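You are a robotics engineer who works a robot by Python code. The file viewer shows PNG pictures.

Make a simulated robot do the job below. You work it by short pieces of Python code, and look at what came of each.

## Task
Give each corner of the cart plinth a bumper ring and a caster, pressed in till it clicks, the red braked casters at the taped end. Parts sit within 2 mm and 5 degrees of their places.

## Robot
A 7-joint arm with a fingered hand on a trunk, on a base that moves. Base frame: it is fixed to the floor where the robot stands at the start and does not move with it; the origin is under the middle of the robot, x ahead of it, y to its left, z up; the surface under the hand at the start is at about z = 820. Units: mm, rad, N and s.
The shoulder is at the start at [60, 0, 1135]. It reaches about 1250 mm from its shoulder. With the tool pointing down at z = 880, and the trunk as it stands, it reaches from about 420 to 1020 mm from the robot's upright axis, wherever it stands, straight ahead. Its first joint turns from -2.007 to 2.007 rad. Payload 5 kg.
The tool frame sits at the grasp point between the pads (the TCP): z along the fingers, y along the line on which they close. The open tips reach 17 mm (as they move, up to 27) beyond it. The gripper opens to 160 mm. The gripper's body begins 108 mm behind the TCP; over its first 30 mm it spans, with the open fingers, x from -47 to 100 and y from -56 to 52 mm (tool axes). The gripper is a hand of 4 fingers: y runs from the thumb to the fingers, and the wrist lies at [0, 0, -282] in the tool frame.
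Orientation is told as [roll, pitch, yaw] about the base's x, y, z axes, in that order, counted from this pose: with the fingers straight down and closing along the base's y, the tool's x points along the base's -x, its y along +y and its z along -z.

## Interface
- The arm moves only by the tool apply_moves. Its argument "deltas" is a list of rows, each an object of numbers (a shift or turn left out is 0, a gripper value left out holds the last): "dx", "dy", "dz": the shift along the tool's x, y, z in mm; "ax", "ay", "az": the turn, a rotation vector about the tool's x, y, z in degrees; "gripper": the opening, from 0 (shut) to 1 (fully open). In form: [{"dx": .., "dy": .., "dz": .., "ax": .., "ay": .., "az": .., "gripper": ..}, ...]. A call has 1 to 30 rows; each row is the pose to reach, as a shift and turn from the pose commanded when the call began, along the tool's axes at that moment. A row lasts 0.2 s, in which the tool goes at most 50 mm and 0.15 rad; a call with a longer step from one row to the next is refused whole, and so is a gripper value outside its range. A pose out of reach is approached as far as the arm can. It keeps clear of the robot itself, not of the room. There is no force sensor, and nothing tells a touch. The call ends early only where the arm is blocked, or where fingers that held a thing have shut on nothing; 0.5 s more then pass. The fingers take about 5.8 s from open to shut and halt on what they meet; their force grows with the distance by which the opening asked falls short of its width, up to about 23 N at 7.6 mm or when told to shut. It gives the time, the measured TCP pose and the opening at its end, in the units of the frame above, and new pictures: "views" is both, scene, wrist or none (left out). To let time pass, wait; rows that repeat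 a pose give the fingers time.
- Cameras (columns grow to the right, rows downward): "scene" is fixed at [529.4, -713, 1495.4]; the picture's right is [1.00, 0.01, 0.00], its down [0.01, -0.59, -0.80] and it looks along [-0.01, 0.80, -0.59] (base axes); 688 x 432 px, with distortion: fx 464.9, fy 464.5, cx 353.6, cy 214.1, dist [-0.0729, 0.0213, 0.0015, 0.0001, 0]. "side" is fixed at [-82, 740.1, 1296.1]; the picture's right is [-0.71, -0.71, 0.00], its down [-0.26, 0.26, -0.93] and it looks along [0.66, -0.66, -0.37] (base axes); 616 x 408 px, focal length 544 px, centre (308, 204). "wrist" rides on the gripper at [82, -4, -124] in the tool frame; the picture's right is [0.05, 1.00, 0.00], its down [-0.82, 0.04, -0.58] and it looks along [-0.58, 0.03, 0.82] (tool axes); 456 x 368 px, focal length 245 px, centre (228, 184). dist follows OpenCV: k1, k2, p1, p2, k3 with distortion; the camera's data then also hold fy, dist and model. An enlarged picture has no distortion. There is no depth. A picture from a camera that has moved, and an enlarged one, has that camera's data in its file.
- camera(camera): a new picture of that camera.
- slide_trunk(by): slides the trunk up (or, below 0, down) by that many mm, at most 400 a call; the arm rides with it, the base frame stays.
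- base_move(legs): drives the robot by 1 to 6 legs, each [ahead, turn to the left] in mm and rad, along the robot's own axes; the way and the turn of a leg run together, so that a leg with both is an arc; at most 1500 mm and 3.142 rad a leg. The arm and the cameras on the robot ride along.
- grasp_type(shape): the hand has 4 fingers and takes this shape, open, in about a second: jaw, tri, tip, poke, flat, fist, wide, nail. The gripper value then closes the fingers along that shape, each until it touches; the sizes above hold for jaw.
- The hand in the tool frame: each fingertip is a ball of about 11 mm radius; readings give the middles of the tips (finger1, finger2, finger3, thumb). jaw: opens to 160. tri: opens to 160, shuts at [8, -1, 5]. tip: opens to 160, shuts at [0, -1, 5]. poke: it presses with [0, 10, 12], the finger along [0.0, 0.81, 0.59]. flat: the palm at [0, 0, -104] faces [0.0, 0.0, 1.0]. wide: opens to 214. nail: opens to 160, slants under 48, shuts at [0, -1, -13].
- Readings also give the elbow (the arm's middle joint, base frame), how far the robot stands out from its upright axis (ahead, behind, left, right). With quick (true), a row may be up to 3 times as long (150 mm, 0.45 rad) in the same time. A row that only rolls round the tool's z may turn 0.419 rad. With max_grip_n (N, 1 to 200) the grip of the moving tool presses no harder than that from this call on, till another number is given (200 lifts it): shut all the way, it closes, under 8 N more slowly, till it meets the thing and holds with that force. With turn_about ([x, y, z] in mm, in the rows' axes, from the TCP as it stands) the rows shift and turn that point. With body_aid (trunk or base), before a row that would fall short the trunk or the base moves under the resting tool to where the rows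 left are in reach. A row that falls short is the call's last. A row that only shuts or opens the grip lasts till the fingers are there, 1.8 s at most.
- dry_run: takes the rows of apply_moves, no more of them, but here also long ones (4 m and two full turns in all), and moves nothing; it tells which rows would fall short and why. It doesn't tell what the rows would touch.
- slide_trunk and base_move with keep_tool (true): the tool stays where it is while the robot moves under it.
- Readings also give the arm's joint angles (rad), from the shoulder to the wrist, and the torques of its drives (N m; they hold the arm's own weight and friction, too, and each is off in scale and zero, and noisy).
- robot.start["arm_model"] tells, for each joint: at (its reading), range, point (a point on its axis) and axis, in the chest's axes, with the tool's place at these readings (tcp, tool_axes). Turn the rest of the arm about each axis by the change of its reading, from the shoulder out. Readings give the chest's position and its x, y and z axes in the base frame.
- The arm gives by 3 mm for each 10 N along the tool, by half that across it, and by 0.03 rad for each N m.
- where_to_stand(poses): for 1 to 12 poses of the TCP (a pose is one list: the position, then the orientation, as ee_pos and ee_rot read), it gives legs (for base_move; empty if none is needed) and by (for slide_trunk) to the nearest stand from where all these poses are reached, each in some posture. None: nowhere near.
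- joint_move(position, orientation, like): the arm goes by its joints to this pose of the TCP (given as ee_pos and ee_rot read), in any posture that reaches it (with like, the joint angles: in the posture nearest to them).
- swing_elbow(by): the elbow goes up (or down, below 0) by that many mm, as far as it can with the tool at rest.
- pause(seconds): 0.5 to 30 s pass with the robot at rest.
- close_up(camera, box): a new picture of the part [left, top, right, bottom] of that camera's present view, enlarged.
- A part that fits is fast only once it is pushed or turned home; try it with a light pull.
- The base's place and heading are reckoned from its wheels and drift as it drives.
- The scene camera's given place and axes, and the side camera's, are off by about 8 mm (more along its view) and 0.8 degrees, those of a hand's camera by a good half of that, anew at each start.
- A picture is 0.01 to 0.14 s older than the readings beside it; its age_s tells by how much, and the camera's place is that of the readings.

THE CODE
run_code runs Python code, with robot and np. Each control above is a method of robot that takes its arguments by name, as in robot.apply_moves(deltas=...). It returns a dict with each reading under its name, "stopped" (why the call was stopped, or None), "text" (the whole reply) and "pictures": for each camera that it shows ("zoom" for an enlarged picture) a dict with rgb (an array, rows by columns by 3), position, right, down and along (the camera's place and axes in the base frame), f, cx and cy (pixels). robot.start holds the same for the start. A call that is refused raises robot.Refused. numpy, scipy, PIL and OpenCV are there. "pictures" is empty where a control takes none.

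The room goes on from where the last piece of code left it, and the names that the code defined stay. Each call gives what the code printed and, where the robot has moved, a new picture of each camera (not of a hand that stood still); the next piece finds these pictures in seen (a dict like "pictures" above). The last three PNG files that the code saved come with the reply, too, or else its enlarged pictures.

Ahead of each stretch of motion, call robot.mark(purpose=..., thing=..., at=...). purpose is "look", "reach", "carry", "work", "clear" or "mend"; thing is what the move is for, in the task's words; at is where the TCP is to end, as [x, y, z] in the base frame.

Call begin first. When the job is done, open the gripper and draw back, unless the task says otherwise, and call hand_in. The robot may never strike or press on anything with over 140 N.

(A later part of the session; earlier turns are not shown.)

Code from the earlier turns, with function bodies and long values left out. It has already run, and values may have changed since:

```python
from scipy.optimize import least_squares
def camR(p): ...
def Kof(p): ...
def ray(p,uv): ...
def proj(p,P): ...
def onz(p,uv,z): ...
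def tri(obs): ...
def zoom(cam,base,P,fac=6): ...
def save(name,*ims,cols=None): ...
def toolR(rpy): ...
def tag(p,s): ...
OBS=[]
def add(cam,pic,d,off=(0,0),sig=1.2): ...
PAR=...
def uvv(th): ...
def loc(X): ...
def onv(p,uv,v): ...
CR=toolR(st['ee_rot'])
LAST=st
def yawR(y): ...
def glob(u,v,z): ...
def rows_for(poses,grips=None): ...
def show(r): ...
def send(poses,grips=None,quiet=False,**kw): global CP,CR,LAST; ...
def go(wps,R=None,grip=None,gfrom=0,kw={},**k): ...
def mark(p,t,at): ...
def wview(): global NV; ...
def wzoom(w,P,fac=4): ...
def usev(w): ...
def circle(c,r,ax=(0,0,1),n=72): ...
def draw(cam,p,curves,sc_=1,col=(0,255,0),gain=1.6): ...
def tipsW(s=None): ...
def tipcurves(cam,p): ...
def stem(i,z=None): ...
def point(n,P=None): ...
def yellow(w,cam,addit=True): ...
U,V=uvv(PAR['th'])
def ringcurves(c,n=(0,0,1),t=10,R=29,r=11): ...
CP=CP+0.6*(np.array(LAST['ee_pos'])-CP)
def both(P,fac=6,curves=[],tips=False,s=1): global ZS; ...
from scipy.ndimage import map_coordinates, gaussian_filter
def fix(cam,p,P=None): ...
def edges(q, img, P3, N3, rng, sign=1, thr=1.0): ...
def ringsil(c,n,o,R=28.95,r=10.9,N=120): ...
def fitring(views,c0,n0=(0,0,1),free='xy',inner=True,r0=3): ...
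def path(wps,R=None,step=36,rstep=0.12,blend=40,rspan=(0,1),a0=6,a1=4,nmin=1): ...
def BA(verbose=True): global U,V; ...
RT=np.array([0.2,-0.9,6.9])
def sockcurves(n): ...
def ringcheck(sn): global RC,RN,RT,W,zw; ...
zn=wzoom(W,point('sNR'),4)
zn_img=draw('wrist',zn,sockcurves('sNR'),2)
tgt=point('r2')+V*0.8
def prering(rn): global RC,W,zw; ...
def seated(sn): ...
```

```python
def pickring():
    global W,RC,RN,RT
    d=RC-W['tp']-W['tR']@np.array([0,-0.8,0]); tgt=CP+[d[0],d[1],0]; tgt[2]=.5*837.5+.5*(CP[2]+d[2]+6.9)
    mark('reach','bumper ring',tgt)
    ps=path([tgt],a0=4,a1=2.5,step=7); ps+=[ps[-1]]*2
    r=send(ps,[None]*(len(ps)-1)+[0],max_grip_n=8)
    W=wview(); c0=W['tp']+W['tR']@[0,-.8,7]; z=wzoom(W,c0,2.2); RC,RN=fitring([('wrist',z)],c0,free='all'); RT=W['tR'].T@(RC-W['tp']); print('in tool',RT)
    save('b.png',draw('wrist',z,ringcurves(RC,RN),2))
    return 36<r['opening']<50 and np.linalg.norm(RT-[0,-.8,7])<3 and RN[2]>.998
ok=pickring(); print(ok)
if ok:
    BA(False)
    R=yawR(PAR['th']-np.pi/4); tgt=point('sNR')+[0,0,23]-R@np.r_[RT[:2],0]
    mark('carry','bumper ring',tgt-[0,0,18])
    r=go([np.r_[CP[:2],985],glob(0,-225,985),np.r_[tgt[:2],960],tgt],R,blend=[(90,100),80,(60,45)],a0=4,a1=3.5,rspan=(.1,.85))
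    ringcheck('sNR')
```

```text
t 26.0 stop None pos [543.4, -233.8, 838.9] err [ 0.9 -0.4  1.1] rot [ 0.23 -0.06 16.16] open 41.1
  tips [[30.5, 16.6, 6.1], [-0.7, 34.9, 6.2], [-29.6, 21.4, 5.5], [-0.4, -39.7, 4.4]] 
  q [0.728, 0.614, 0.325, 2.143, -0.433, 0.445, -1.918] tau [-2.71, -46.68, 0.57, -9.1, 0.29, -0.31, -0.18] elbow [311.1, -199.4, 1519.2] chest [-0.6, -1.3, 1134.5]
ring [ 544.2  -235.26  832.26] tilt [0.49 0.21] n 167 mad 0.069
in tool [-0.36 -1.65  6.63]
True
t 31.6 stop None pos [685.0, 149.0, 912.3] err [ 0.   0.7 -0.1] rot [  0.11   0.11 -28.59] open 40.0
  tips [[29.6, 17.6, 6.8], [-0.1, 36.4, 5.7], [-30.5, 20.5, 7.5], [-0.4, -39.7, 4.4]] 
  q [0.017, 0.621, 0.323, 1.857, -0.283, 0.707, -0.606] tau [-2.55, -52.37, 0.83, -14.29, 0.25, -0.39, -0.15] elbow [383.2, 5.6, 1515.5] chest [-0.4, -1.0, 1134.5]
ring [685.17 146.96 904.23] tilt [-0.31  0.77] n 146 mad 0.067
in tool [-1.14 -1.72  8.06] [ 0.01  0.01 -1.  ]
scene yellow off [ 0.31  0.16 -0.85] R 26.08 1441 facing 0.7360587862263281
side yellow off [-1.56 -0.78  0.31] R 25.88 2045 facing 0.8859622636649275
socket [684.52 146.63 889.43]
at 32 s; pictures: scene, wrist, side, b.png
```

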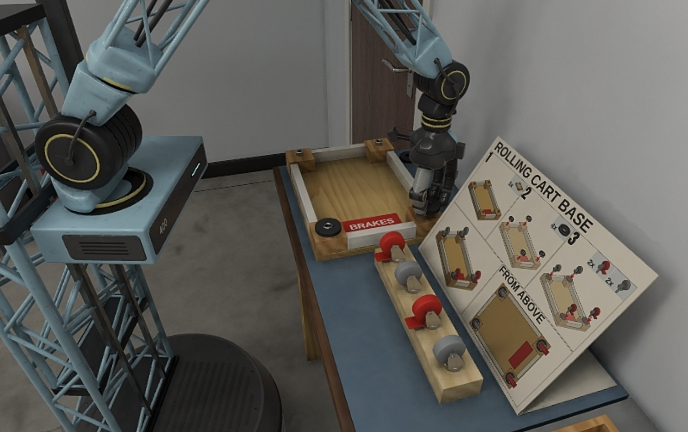

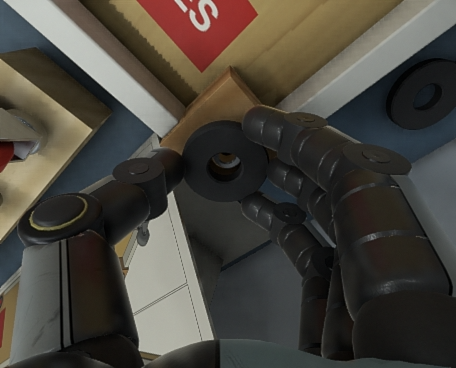

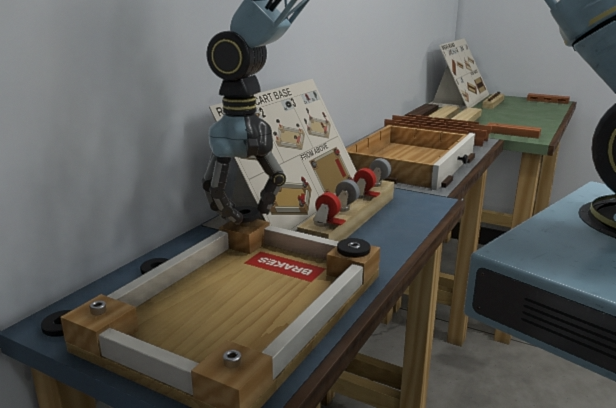

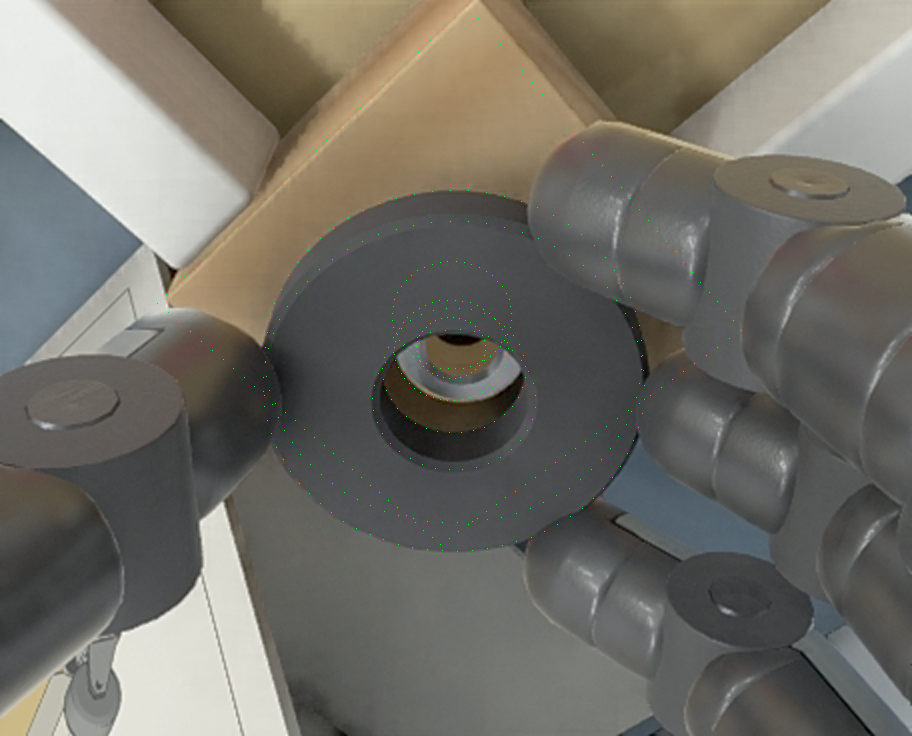

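```python
def fitsock(w,sn,through=True):
    z=wzoom(w,point(sn),6); q=fix('wrist',z); im=z['rgb'].astype(float); s=point(sn).copy()
    img=gaussian_filter(im[...,2],1.2); o=q['position']
    for mm in [2.0,1.2,.6,.4]:
        E=[];px=q['f']/((s-o)@q['along'])
        for rr,dz,sgn in [(10,1,-1),(5.5,1.3,1)]:
            rad=circle([0,0,0],1,n=90); off=rad*rr-[0,0,dz]; e,n,ok=edges(q,img,s+off,rad,mm*px,sgn,1.5)
            if through:
                for h in [1,9]:
                    d=s+off-o; X=o+d*((RC[2]-h-o[2])/d[:,2])[:,None]; ok&=np.linalg.norm((X-RC)[:,:2],axis=1)<9.3
            E.append((off,e,n,ok))
        f=lambda y:np.concatenate([(((proj(q,np.r_[y,s[2]]+off)-e)*n).sum(1)/px)[ok] for off,e,n,ok in E])
        t=least_squares(f,s[:2],loss='cauchy',f_scale=mm/4); s[:2]=t.x
    print('socket seen',s,'d',s-point(sn),len(t.fun),np.median(abs(t.fun)).round(3))
    return s,z,draw('wrist',z,[circle(s-[0,0,1],10),circle(s-[0,0,1.3],5.5)],2)
s,z,im=fitsock(W,'sNR'); save('a.png',im)
print('socket - ring',(s-RC)[:2])
z3=wzoom(W,point('r3'),3);c3,_=fitring([('wrist',z3)],point('r3'));print(point('r3'))
save('b.png',*both(point('sNR')+[0,0,5],6,sockcurves('sNR')+ringcurves(RC,RN)))
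```

```text
socket seen [685.16 148.12 889.43] d [0.64 1.49 0.  ] 71 0.144
socket - ring [-0.01  1.16]
ring [737.5  311.   830.61] tilt [0. 0.] n 156 mad 0.074
[737.47 308.93 830.61]
at 32 s; pictures: a.png, b.png
```

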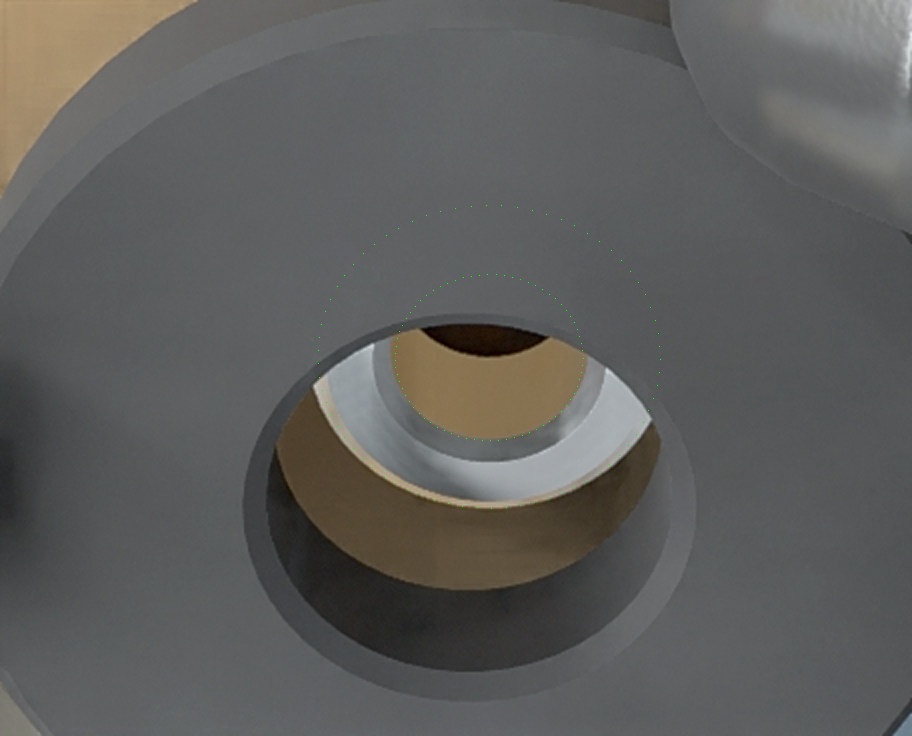

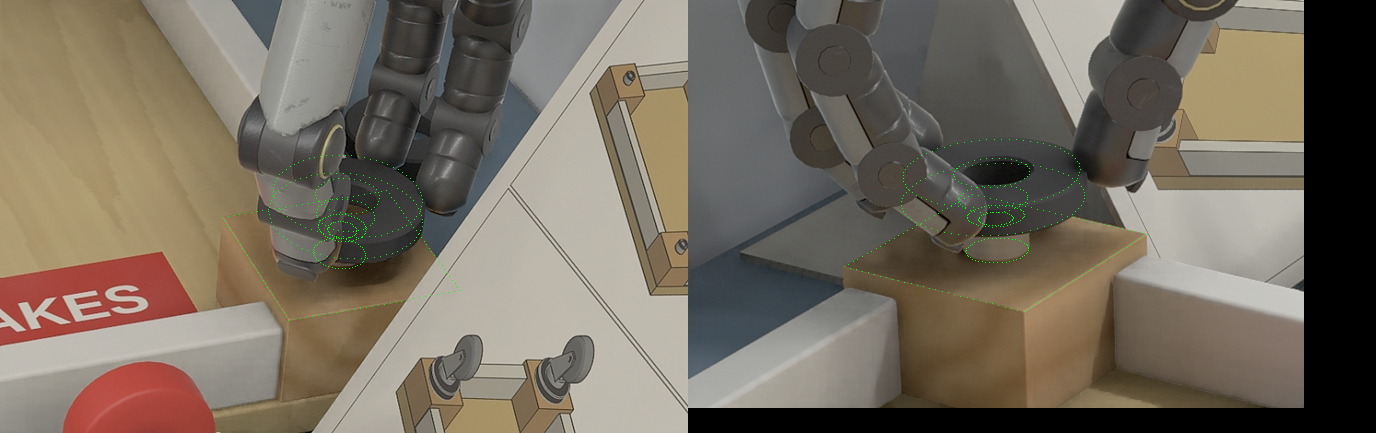

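```python
add('wrist',z,{'sNR':proj(fix('wrist',z),s)},sig=2); add('wrist',z3,{'r3':proj(fix('wrist',z3),c3)})
def lowerring(sn,s):
    d=np.r_[(s-RC)[:2],0]; tgt=CP+d; tgt[2]=895.0
    mark('carry','bumper ring',tgt)
    r=go([CP+d-[0,0,1.5],tgt],a0=3,a1=2,step=6,blend=1)
    ringcheck(sn)
lowerring('sNR',s)
```

```text
t 33.0 stop None pos [685.2, 148.4, 897.4] err [ 0.2 -1.   2.4] rot [  0.29   0.17 -28.71] open 40.0
  tips [[29.6, 17.6, 6.8], [-0.1, 36.4, 5.7], [-30.5, 21.5, 5.5], [-0.4, -39.7, 4.4]] 
  q [0.009, 0.642, 0.314, 1.861, -0.291, 0.681, -0.597] tau [-0.82, -50.91, 0.06, -12.69, 0.11, -0.41, -0.15] elbow [391.5, 10.3, 1510.0] chest [-0.7, -1.0, 1134.6]
ring [685.3  145.99 889.57] tilt [-0.22 -1.32] n 149 mad 0.078
in tool [-1.27 -2.11  7.81] [-0.   -0.02 -1.  ]
scene yellow off [-0.35 -0.18 -0.42] R 25.98 1402 facing 0.7262841032853175
side yellow off [ 0.46  0.24 -1.02] R 25.96 2012 facing 0.8885255564976996
socket [684.52 146.63 889.43]
at 33 s; pictures: scene, wrist, side, b.png
```

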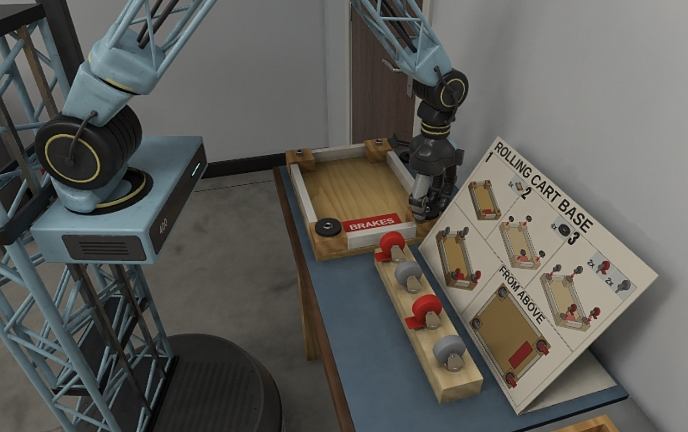

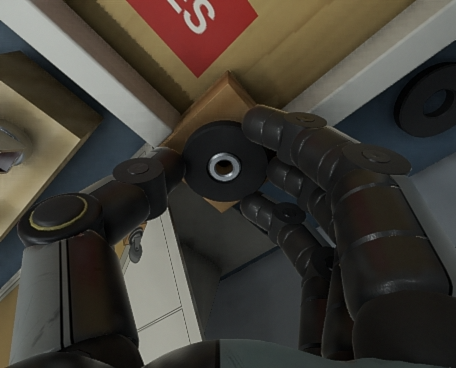

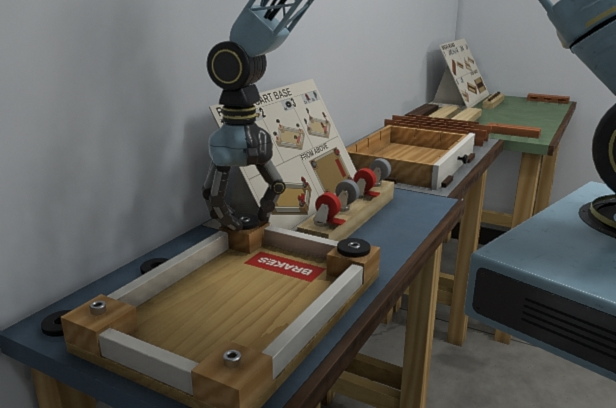

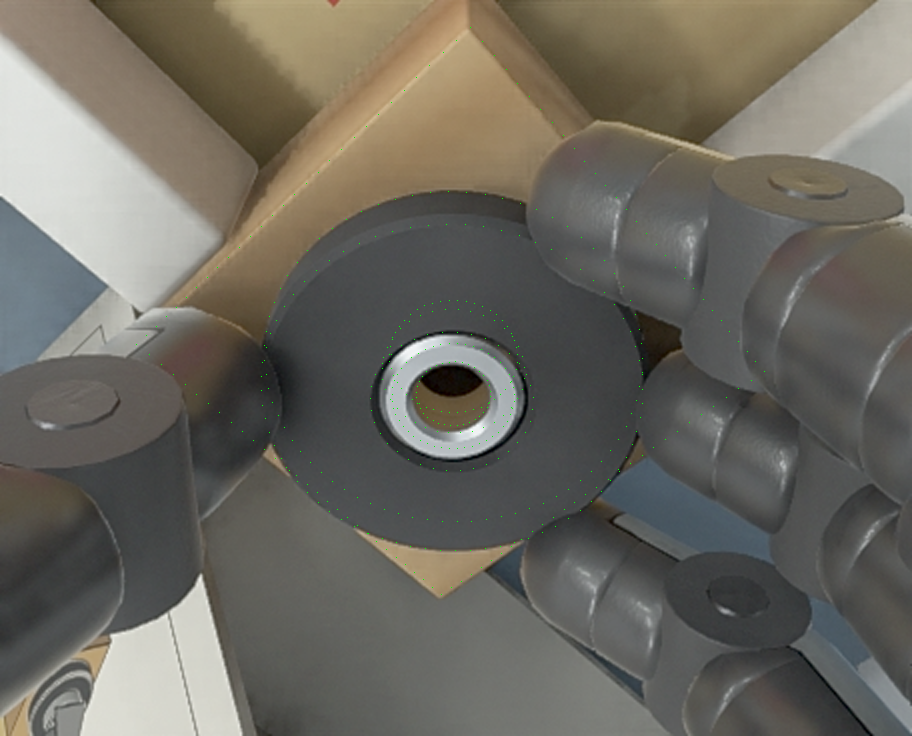

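```python
add('wrist',zw,{'sNR':(452/2,398.5/2),'sNR.FL':(468/2,29/2),'sNR.NR':(442/2,599/2)})
mark('clear','bumper ring',CP+[0,0,40])
r=send([(CP,CR)],[66/160])
tgt=point('r3')+V*0.8; tgt[2]=856
mark('reach','bumper ring',np.r_[tgt[:2],838])
r=go([np.r_[CP[:2],940],np.r_[tgt[:2],940],tgt],yawR(PAR['th']),grip=78,blend=[(28,50),(50,45)],a0=5,a1=3.5,step=28,rspan=(.1,.7))
prering('r3')
save('c.png',*seated('sNR'))
```

```text
t 34.7 stop None pos [684.6, 148.4, 894.8] err [-0.4 -1.  -0.2] rot [  0.17   0.17 -28.71] open 72.4
  tips [[30.8, 44.2, 5.6], [-0.3, 48.6, 6.7], [-30.0, 44.8, 6.3], [0.0, -50.1, 4.0]] 
  q [0.007, 0.644, 0.312, 1.861, -0.293, 0.681, -0.595] tau [-2.9, -51.58, 0.67, -14.35, 0.33, -0.23, -0.07] elbow [393.7, 10.8, 1507.0] chest [-0.6, -1.1, 1134.5]
t 38.5 stop None pos [735.5, 309.4, 856.1] err [-1.7 -0.3  0.1] rot [ 0.17 -0.11 16.04] open 78.0
  tips [[29.7, 48.7, 6.5], [-0.1, 51.2, 7.2], [-29.3, 49.1, 5.8], [1.1, -52.9, 3.9]] 
  q [-0.11, 0.88, 0.48, 1.562, -0.503, 0.822, -1.065] tau [-1.8, -62.89, 4.1, -13.82, 0.31, -0.33, -0.19] elbow [461.6, 63.4, 1424.0] chest [-0.5, -1.0, 1134.7]
ring [736.99 310.31 830.63] tilt [0. 0.] n 188 mad 0.08
model [737.47 308.93 830.61] in tool [-1.63  0.39 25.48]
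scene yellow off [ 2.27  2.28 -0.67] R 26.04 522 facing 0.49661626111889645
side yellow off [-0.19 -0.2   1.03] R 25.87 2591 facing 0.9354856057037422
ring [685.49 147.07 887.87] tilt [-0.26 -1.01] n 183 mad 0.09
ring top - socket top [ 0.97  0.44 -1.56]
at 39 s; pictures: scene, wrist, side, b.png, c.png
```

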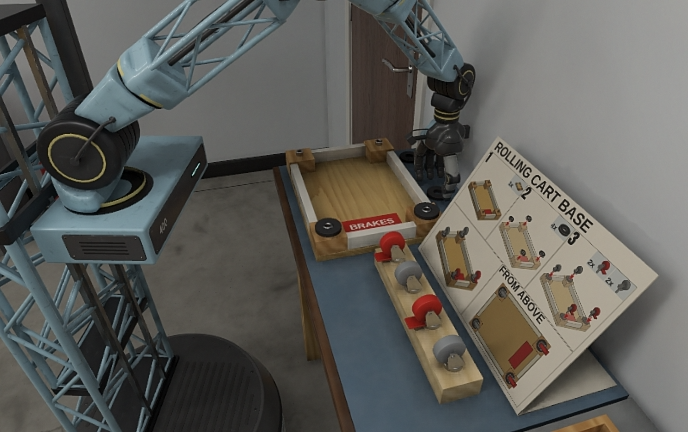

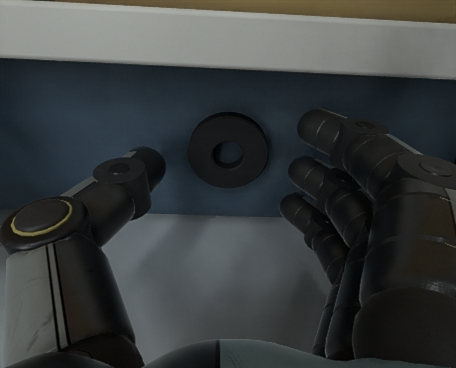

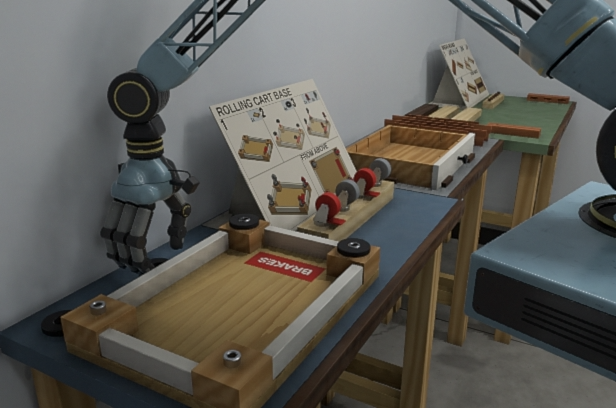

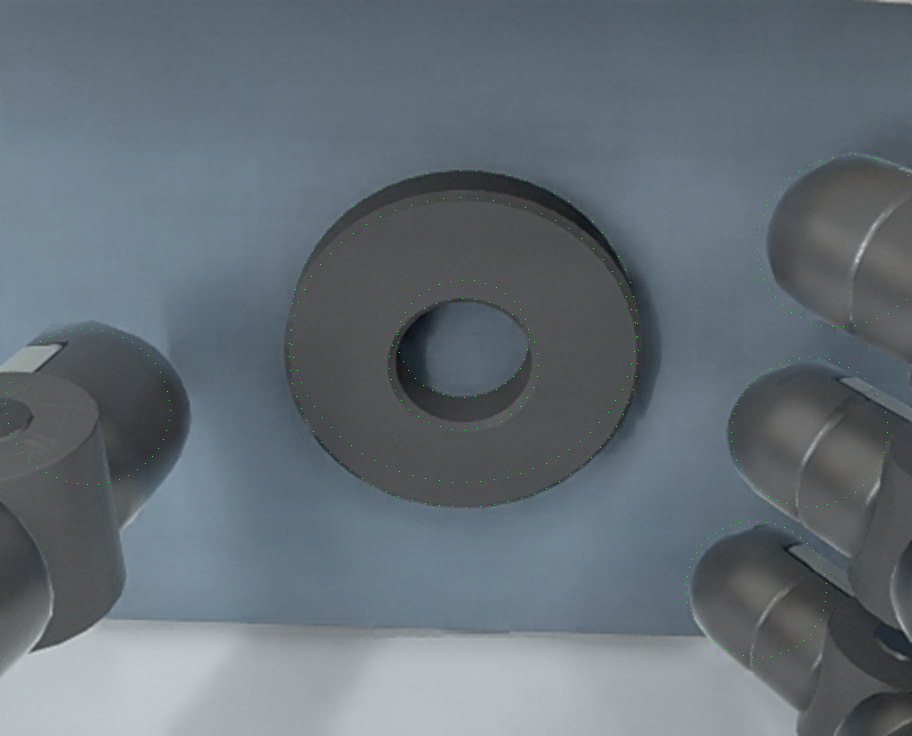

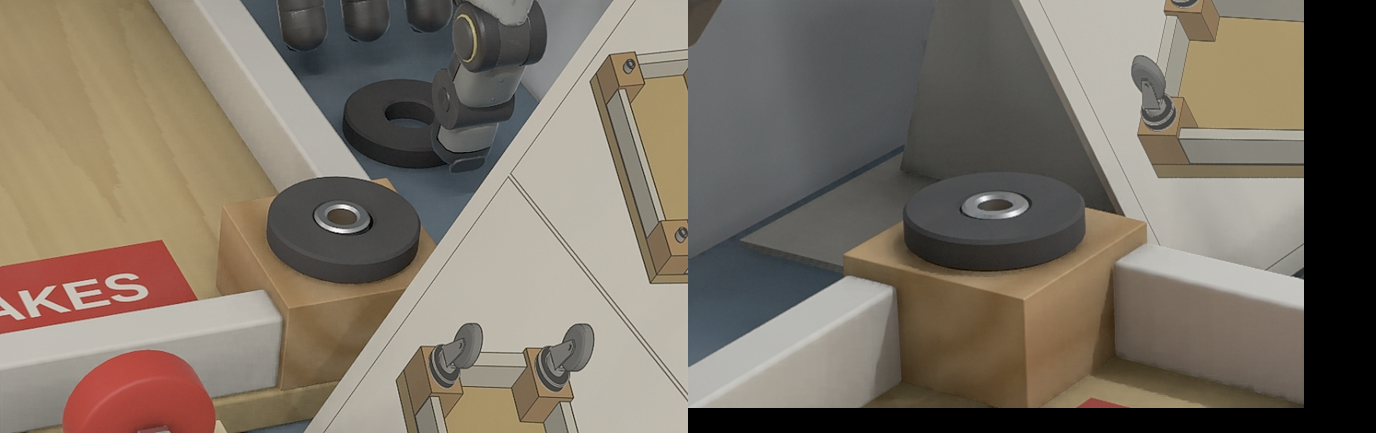

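```python
OBS=[o for o in OBS if o[2]!='yscene'+W['vid']]
ok=pickring(); print(ok)
if ok:
    BA(False)
    tgt=point('sFR')+[0,0,23]-CR@np.r_[RT[:2]+[-.7,0],0]
    mark('carry','bumper ring',tgt-[0,0,18])
    r=go([np.r_[CP[:2],945],np.r_[tgt[:2],945],tgt],blend=[(45,60),(70,30)],a0=4,a1=3.5,step=30)
    ringcheck('sFR')
    s,z,im=fitsock(W,'sFR'); save('a.png',im);print('socket - ring',(s-RC)[:2])
```

```text
t 42.8 stop None pos [736.8, 312.2, 838.4] err [-1.7  0.8  0.9] rot [ 0.17 -0.11 16.04] open 40.5
  tips [[30.3, 20.3, 5.8], [-0.1, 36.0, 6.1], [-29.6, 18.3, 5.9], [-0.4, -39.0, 4.2]] 
  q [-0.12, 0.908, 0.468, 1.553, -0.511, 0.803, -1.059] tau [-1.51, -60.05, 3.95, -13.49, 0.41, -0.22, -0.31] elbow [471.9, 67.1, 1414.0] chest [-0.7, -1.0, 1134.7]
ring [736.72 310.55 831.87] tilt [0.33 0.62] n 158 mad 0.071
in tool [ 0.54 -1.58  6.52]
True
t 47.1 stop None pos [586.2, 484.9, 913.5] err [0.3 0.6 1.1] rot [ 0.17 -0.11 16.04] open 40.4
  tips [[29.9, 19.4, 6.5], [-0.1, 36.0, 6.1], [-30.1, 18.8, 8.0], [-0.4, -39.0, 4.2]] 
  q [-0.393, 0.764, 0.506, 1.648, -0.461, 0.848, -0.764] tau [-1.81, -57.18, 4.11, -15.33, 0.28, -0.43, -0.21] elbow [397.4, 161.7, 1471.9] chest [-0.6, -1.0, 1134.7]
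ring [586.71 482.85 905.39] tilt [0.03 0.23] n 150 mad 0.068
in tool [ 0.09 -2.14  8.1 ] [-0.    0.01 -1.  ]
scene yellow off [ 0.39  0.73 -0.82] R 25.93 318 facing 0.38365357211654266
side yellow off [-0.5  -0.94 -0.17] R 25.89 5470 facing 0.980676623225025
socket [586.49 482.85 889.35]
socket seen [587.35 483.81 889.35] d [0.86 0.96 0.  ] 72 0.087
socket - ring [0.63 0.96]
at 47 s; pictures: scene, wrist, side, b.png, a.png
```

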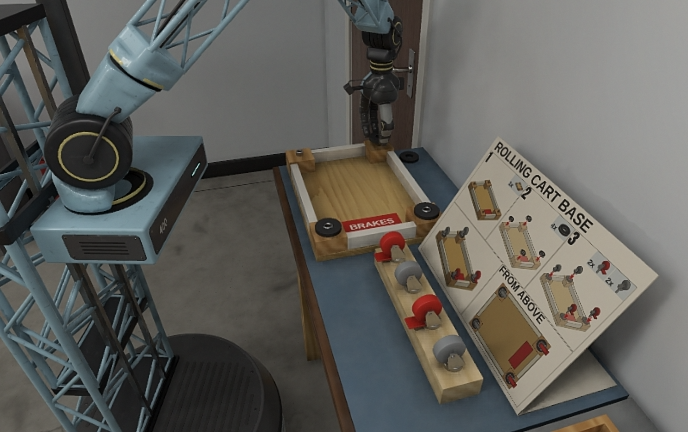

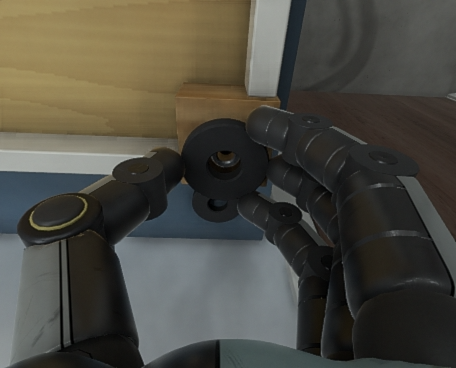

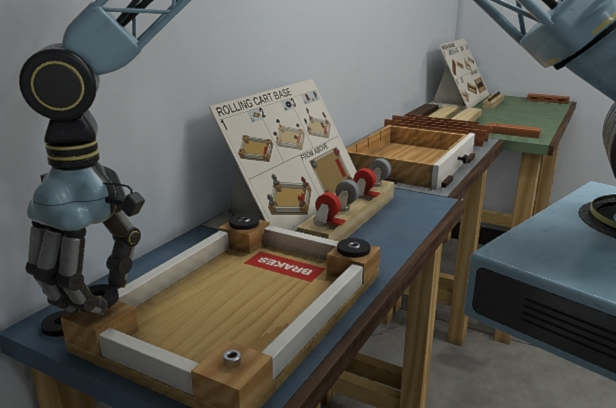

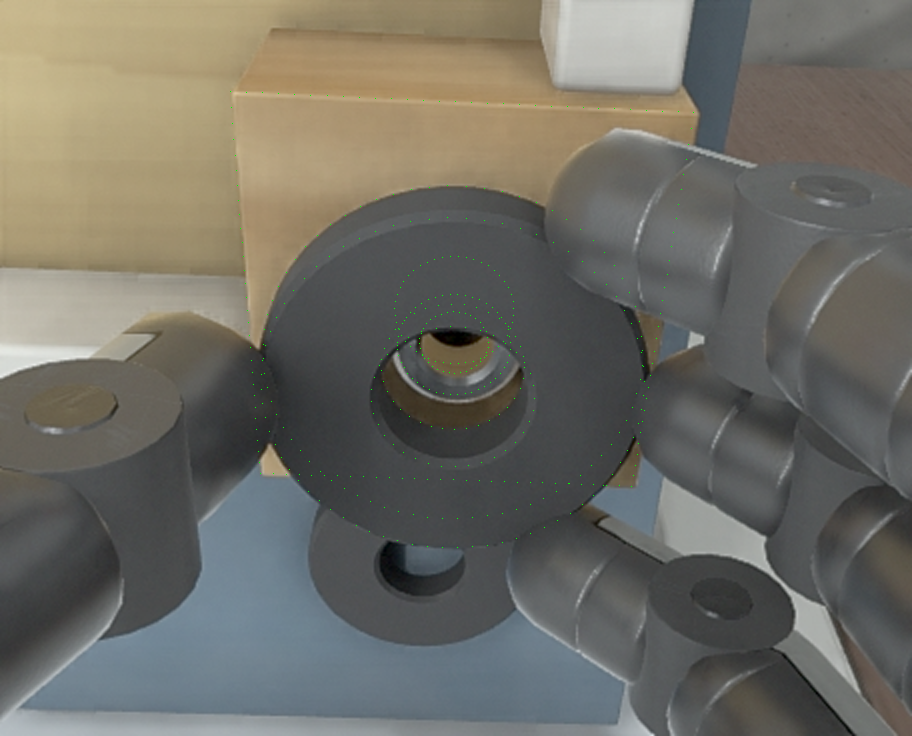

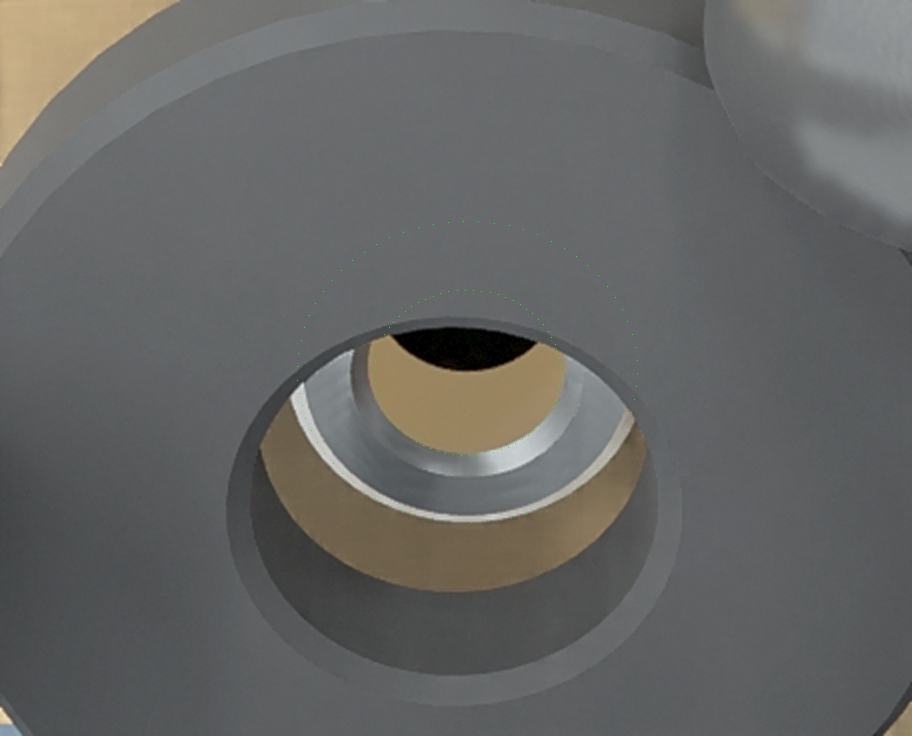

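```python
OBS=[o for o in OBS if o[2]!='yscene'+W['vid']]
add('wrist',z,{'sFR':proj(fix('wrist',z),s)},sig=2)
add('wrist',zw,{'sFR.NL':(232/2,92/2),'sFR.FL':(698/2,113/2),'sFR.NR':(261/2,474/2),'sFR.FR':(637/2,488/2)})
lowerring('sFR',s-U*.2)
OBS=[o for o in OBS if o[2]!='yscene'+W['vid']]
```

```text
t 48.5 stop None pos [587.0, 485.5, 896.4] err [0.7 0.3 1.4] rot [ 0.17 -0.11 16.04] open 40.4
  tips [[29.9, 19.4, 6.5], [-0.1, 36.0, 6.1], [-30.1, 18.8, 8.0], [-0.4, -39.0, 4.2]] 
  q [-0.4, 0.785, 0.494, 1.649, -0.471, 0.826, -0.756] tau [-1.97, -55.87, 3.1, -14.04, 0.15, -0.52, -0.18] elbow [400.6, 168.2, 1461.3] chest [-0.7, -1.0, 1134.8]
ring [586.97 481.97 890.51] tilt [ -2.7  -14.04] n 99 mad 0.15
in tool [ 1.01 -3.4   5.88] [ 0.11 -0.21 -0.97]
scene yellow off [-0.02 -0.05 -0.31] R 25.94 298 facing 0.37455178788682264
side yellow off [-0.59 -1.15 -0.03] R 25.9 5348 facing 0.9777686620977352
socket [586.49 482.85 889.35]
at 49 s; pictures: scene, wrist, side, b.png
```

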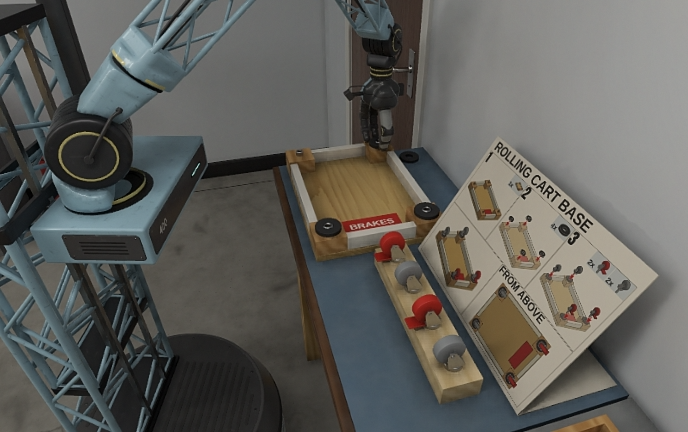

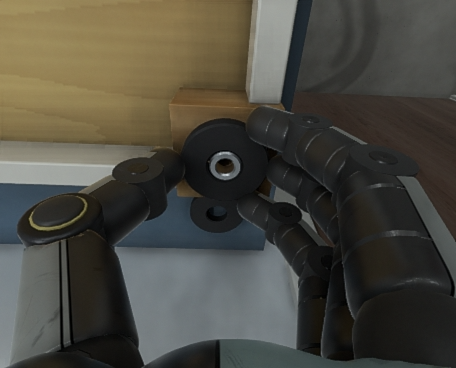

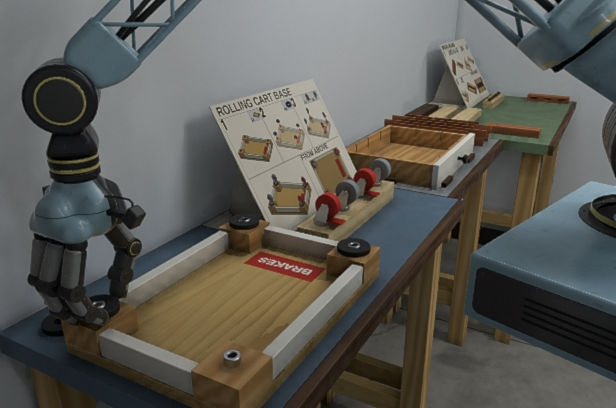

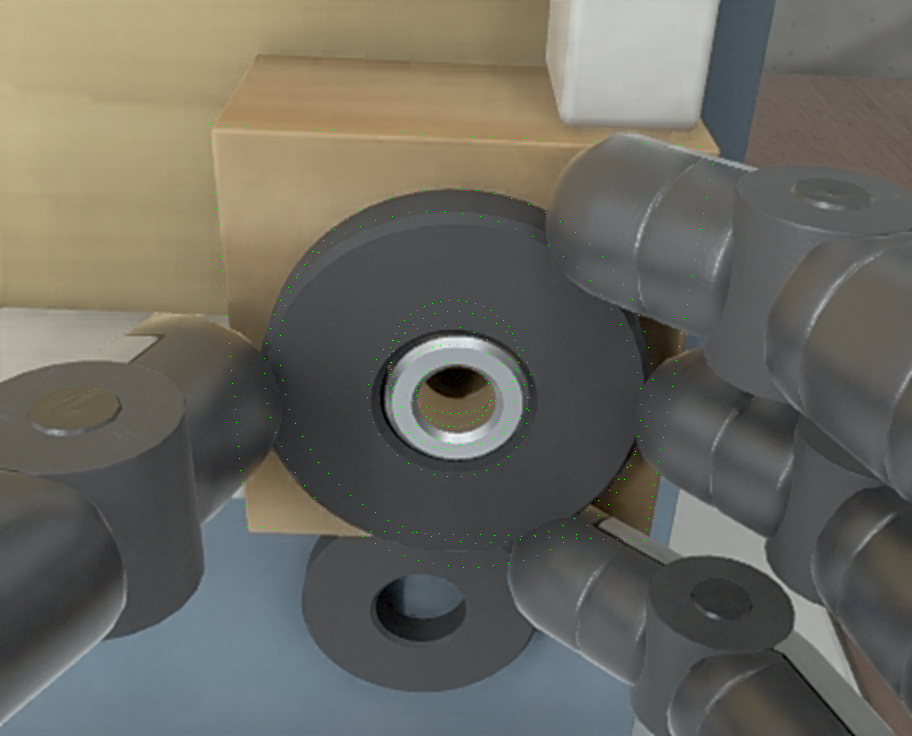

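```python
add('wrist',zw,{'sFR':(456/2,400.5/2),'sFR.NL':(213/2,128/2),'sFR.NR':(248/2,529/2)})
mark('clear','bumper ring',CP+[0,0,35])
r=send([(CP,CR)],[66/160])
tgt=point('r4')+V*1.6+U*.5; tgt[2]=856
mark('reach','bumper ring',np.r_[tgt[:2],838])
r=go([np.r_[CP[:2],936],np.r_[tgt[:2],936],tgt],grip=78,blend=[(24,40),(35,25)],a0=5,a1=3,step=18)
prering('r4')
OBS=[o for o in OBS if o[2]!='yscene'+W['vid']]
save('c.png',*seated('sFR'))
```

```text
t 50.2 stop None pos [586.3, 485.4, 897.5] err [-0.   0.2  2.5] rot [ 0.17 -0.11 16.04] open 68.9
  tips [[29.5, 42.9, 6.5], [0.2, 44.6, 6.6], [-29.4, 44.1, 6.2], [0.4, -47.6, 4.1]] 
  q [-0.401, 0.785, 0.494, 1.648, -0.471, 0.824, -0.756] tau [-2.14, -56.99, 4.28, -15.11, 0.22, -0.25, -0.19] elbow [400.1, 168.2, 1462.6] chest [-0.6, -0.9, 1134.7]
t 53.9 stop None pos [679.9, 506.7, 856.5] err [0.5 0.9 0.5] rot [ 0.17 -0.11 16.04] open 77.4
  tips [[29.7, 48.3, 6.5], [0.0, 48.5, 7.1], [-30.3, 49.4, 6.5], [0.0, -52.3, 4.1]] 
  q [-0.4, 0.969, 0.48, 1.368, -0.496, 0.92, -0.852] tau [-3.0, -65.93, 4.59, -15.85, 0.26, -0.4, -0.13] elbow [450.6, 185.1, 1386.9] chest [-0.5, -0.9, 1134.4]
ring [679.42 505.81 831.11] tilt [0. 0.] n 186 mad 0.079
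model [679.4  504.17 830.46] in tool [ 0.75 -0.8  25.39]
scene yellow off [ 0.52  0.81 -0.74] R 26.0 272 facing 0.3915219190344336
side yellow off [-1.   -1.56 -0.04] R 25.88 3215 facing 0.9369828745878023
ring [587.   483.1  887.81] tilt [-0.17 -1.02] n 200 mad 0.11
ring top - socket top [ 0.51  0.25 -1.55]
at 54 s; pictures: scene, wrist, side, b.png, c.png
```

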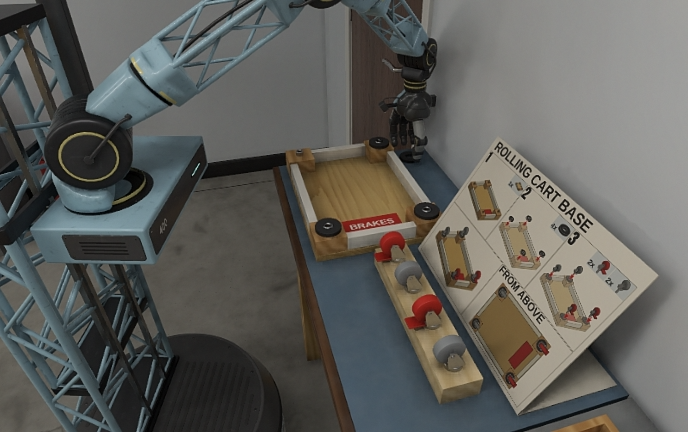

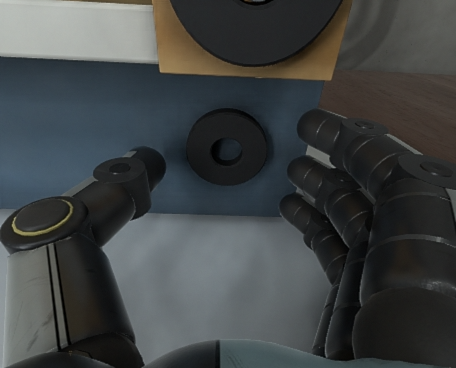

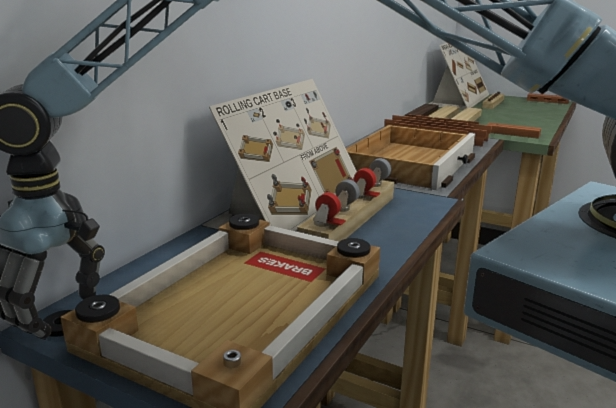

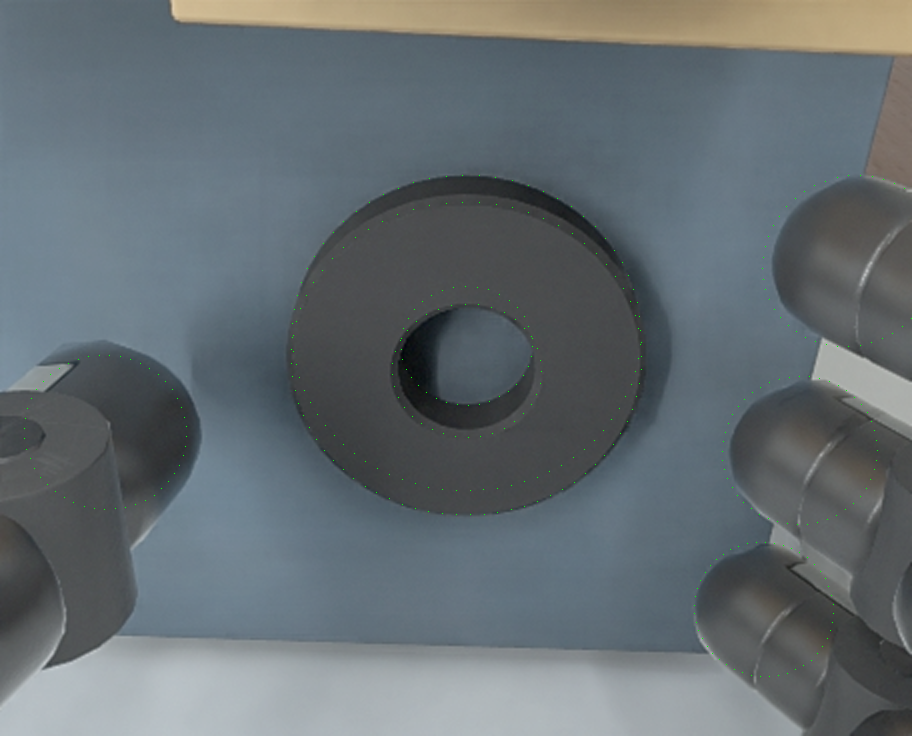

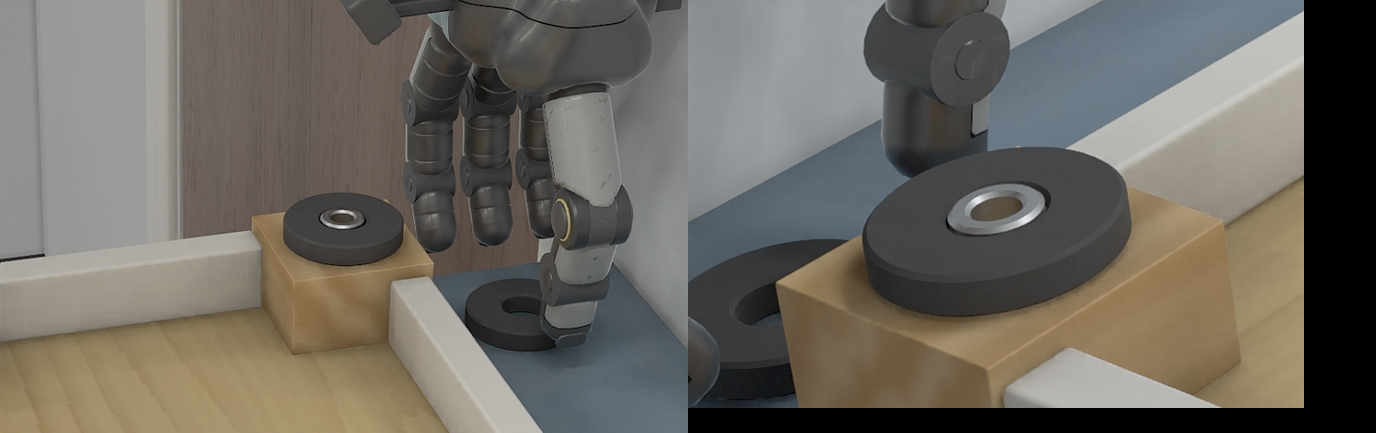

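```python
ok=pickring(); print(ok)
if ok:
    BA(False)
    tgt=point('sFL')+[0,0,23]-CR@np.r_[RT[:2]+[-.5,-.5],0]
    mark('carry','bumper ring',tgt-[0,0,18])
    r=go([np.r_[CP[:2],948],np.r_[tgt[:2],948],tgt],blend=[(42,50),(90,33)],a0=4,a1=3.5,step=30)
    ringcheck('sFL')
    OBS=[o for o in OBS if o[2]!='yscene'+W['vid']]
    s,z,im=fitsock(W,'sFL'); save('a.png',im);print('socket - ring',(s-RC)[:2])
```

```text
t 58.1 stop None pos [679.1, 505.5, 840.8] err [ 0.4 -0.2  3.3] rot [ 0.17 -0.23 16.04] open 42.0
  tips [[29.9, 19.0, 6.1], [0.5, 36.0, 5.6], [-30.4, 20.2, 6.3], [0.3, -40.0, 3.8]] 
  q [-0.403, 0.988, 0.471, 1.372, -0.503, 0.895, -0.846] tau [-2.37, -65.32, 4.08, -14.28, 0.29, -0.4, -0.21] elbow [452.7, 190.4, 1379.3] chest [-0.6, -0.9, 1134.4]
ring [679.76 503.43 832.95] tilt [0.15 0.01] n 142 mad 0.066
in tool [-0.03 -2.2   7.85]
True
t 60.3 stop stopped in row 9: the held thing left the tool; the commanded pose is now the measured one pos [637.9, 495.9, 948.1] err [273.4  74.4  35.8] rot [ 0.17 -0.23 16.04] open 21.4
  tips [[29.8, 11.3, 7.1], [0.0, 27.1, 7.4], [-30.2, 11.3, 7.6], [0.3, -28.6, 4.2]] 
  q [-0.375, 0.798, 0.518, 1.489, -0.443, 0.967, -0.836] tau [-2.22, -61.22, 4.19, -16.52, 0.39, -0.4, -0.24] elbow [407.8, 161.2, 1457.4] chest [-0.2, -0.7, 1134.4]
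time: 60.3
ee_pos: [637.9, 495.9, 948.1]
ee_rot: [0.003, -0.004, 0.28]
opening: 21.4
shape: jaw
fingertips: [[29.8, 11.3, 7.1], [0.0, 27.1, 7.4], [-30.2, 11.3, 7.6], [0.3, -28.6, 4.2]]
joint angles: [-0.375, 0.798, 0.518, 1.489, -0.443, 0.967, -0.836]
joint torques: [-2.22, -61.22, 4.19, -16.52, 0.39, -0.4, -0.24]
elbow: [407.8, 161.2, 1457.4]
joints allow a turn about the tool's z of: [4.712, -2.443]
trunk travel left (down, up): [-490.0, 500.0]
robot x, y, heading: [-3.1, -1.6, 0.001]
stands out: [702.0, 310.0, 570.0, 350.0]
chest position: [-0.2, -0.7, 1134.4]
chest axes: [[1.0, 0.0, -0.0004], [0.0, 1.0, -0.0004], [0.0004, 0.0004, 1.0]]
stopped in row 9: the held thing left the tool; the commanded pose is now the measured one
ring [642.92 498.32 924.58] tilt [-14.18   9.71] n 48 mad 0.11
in tool [-5.4   0.86 23.54] [ 0.18  0.22 -0.96]
scene yellow off [ 1.83  2.94 -1.3 ] R 26.07 355 facing 0.4143836665115595
side yellow off [-0.26 -0.42 -0.1 ] R 25.85 4572 facing 0.9656403373933515
socket [365.74 419.02 889.32]
numpy/_core/fromnumeric.py:3860: RuntimeWarning: Mean of empty slice.
  return _methods._mean(a, axis=axis, dtype=dtype,
numpy/_core/_methods.py:144: RuntimeWarning: invalid value encountered in scalar divide
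  ret = ret.dtype.type(ret / rcount)
socket seen [365.74 419.02 889.32] d [0. 0. 0.] 0 nan
socket - ring [-277.18  -79.3 ]
at 61 s; pictures: scene, wrist, side, b.png, a.png
```

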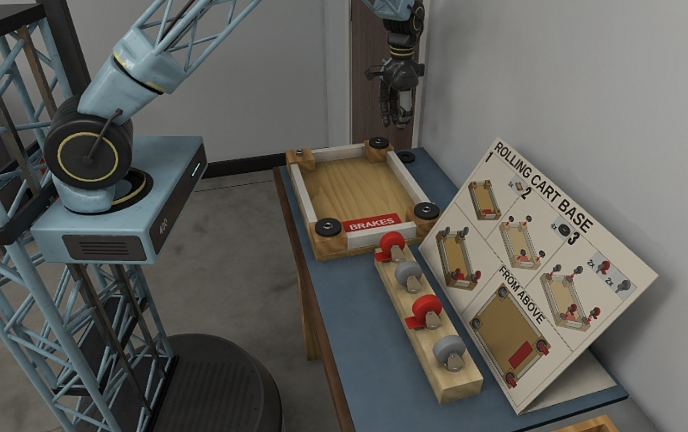

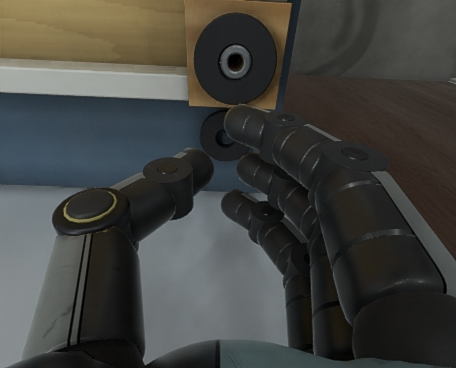

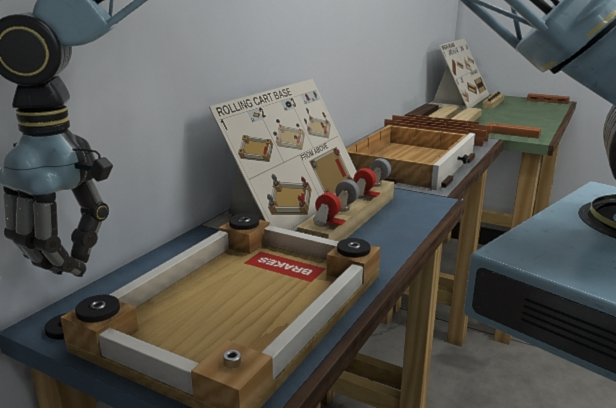

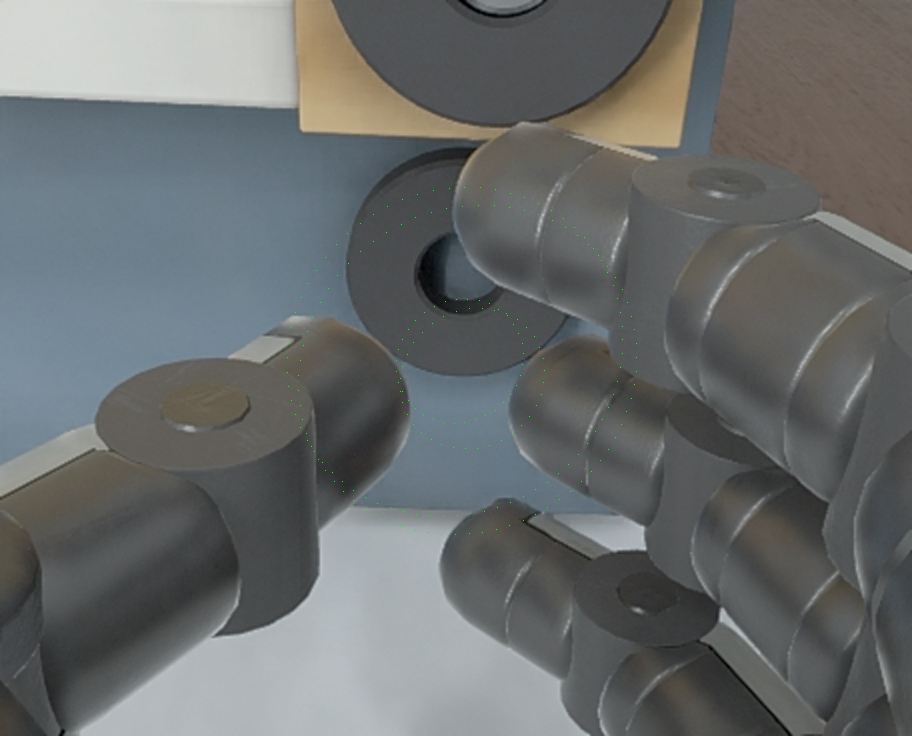

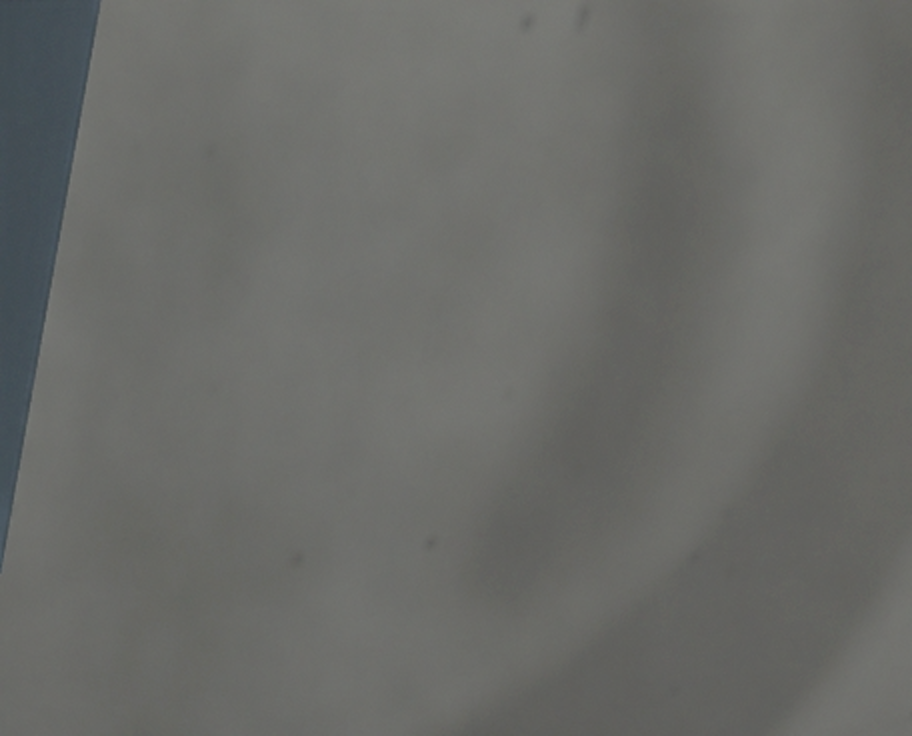

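```python
_send=send
def send(poses,grips=None,quiet=False,**kw):
    global CP,CR
    r=_send(poses,grips,quiet,**kw)
    if r['stopped'] and 'measured' in r['stopped']:
        CP=np.array(r['ee_pos'],float);CR=toolR(r['ee_rot'])
    return r
CP=np.array(LAST['ee_pos'],float);CR=toolR(LAST['ee_rot'])
c4,_=fitring([('wrist',zw)],point('r4'),r0=5); both(point('r4')); c4s,_=fitring([('scene',ZS['scene'])],c4); print(point('r4'))
tgt=c4+V*.8; tgt[2]=856
mark('mend','bumper ring',np.r_[tgt[:2],837])
r=go([np.r_[tgt[:2],945],tgt],yawR(PAR['th']),grip=78,blend=[(40,30)],a0=4,a1=3,step=14)
W=wview();usev(W); zw=wzoom(W,c4,2.2); RC,_=fitring([('wrist',zw)],c4,free='xyz');print('in tool',W['tR'].T@(RC-W['tp']))
save('b.png',draw('wrist',zw,ringcurves(RC)+tipcurves('wrist',zw),2))
```

```text
ring [673.48 503.11 830.32] tilt [0. 0.] n 37 mad 0.244
ring [668.09 503.05 830.32] tilt [0. 0.] n 118 mad 0.23
[679.51 505.54 830.32]
t 63.9 stop None pos [674.7, 502.6, 857.0] err [ 1.4 -1.3  1. ] rot [ 0.17 -0.11 16.1 ] open 76.9
  tips [[29.6, 49.1, 7.0], [0.9, 49.3, 6.2], [-30.0, 48.9, 6.7], [-0.6, -50.6, 4.1]] 
  q [-0.403, 0.956, 0.468, 1.393, -0.483, 0.904, -0.852] tau [-2.68, -66.28, 4.62, -14.79, 0.21, -0.48, -0.19] elbow [448.3, 191.0, 1393.6] chest [-0.6, -0.9, 1134.4]
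ring [668.6  503.36 831.29] tilt [0. 0.] n 185 mad 0.076
in tool [ 5.71  2.34 25.71]
at 64 s; pictures: scene, wrist, side, b.png
```

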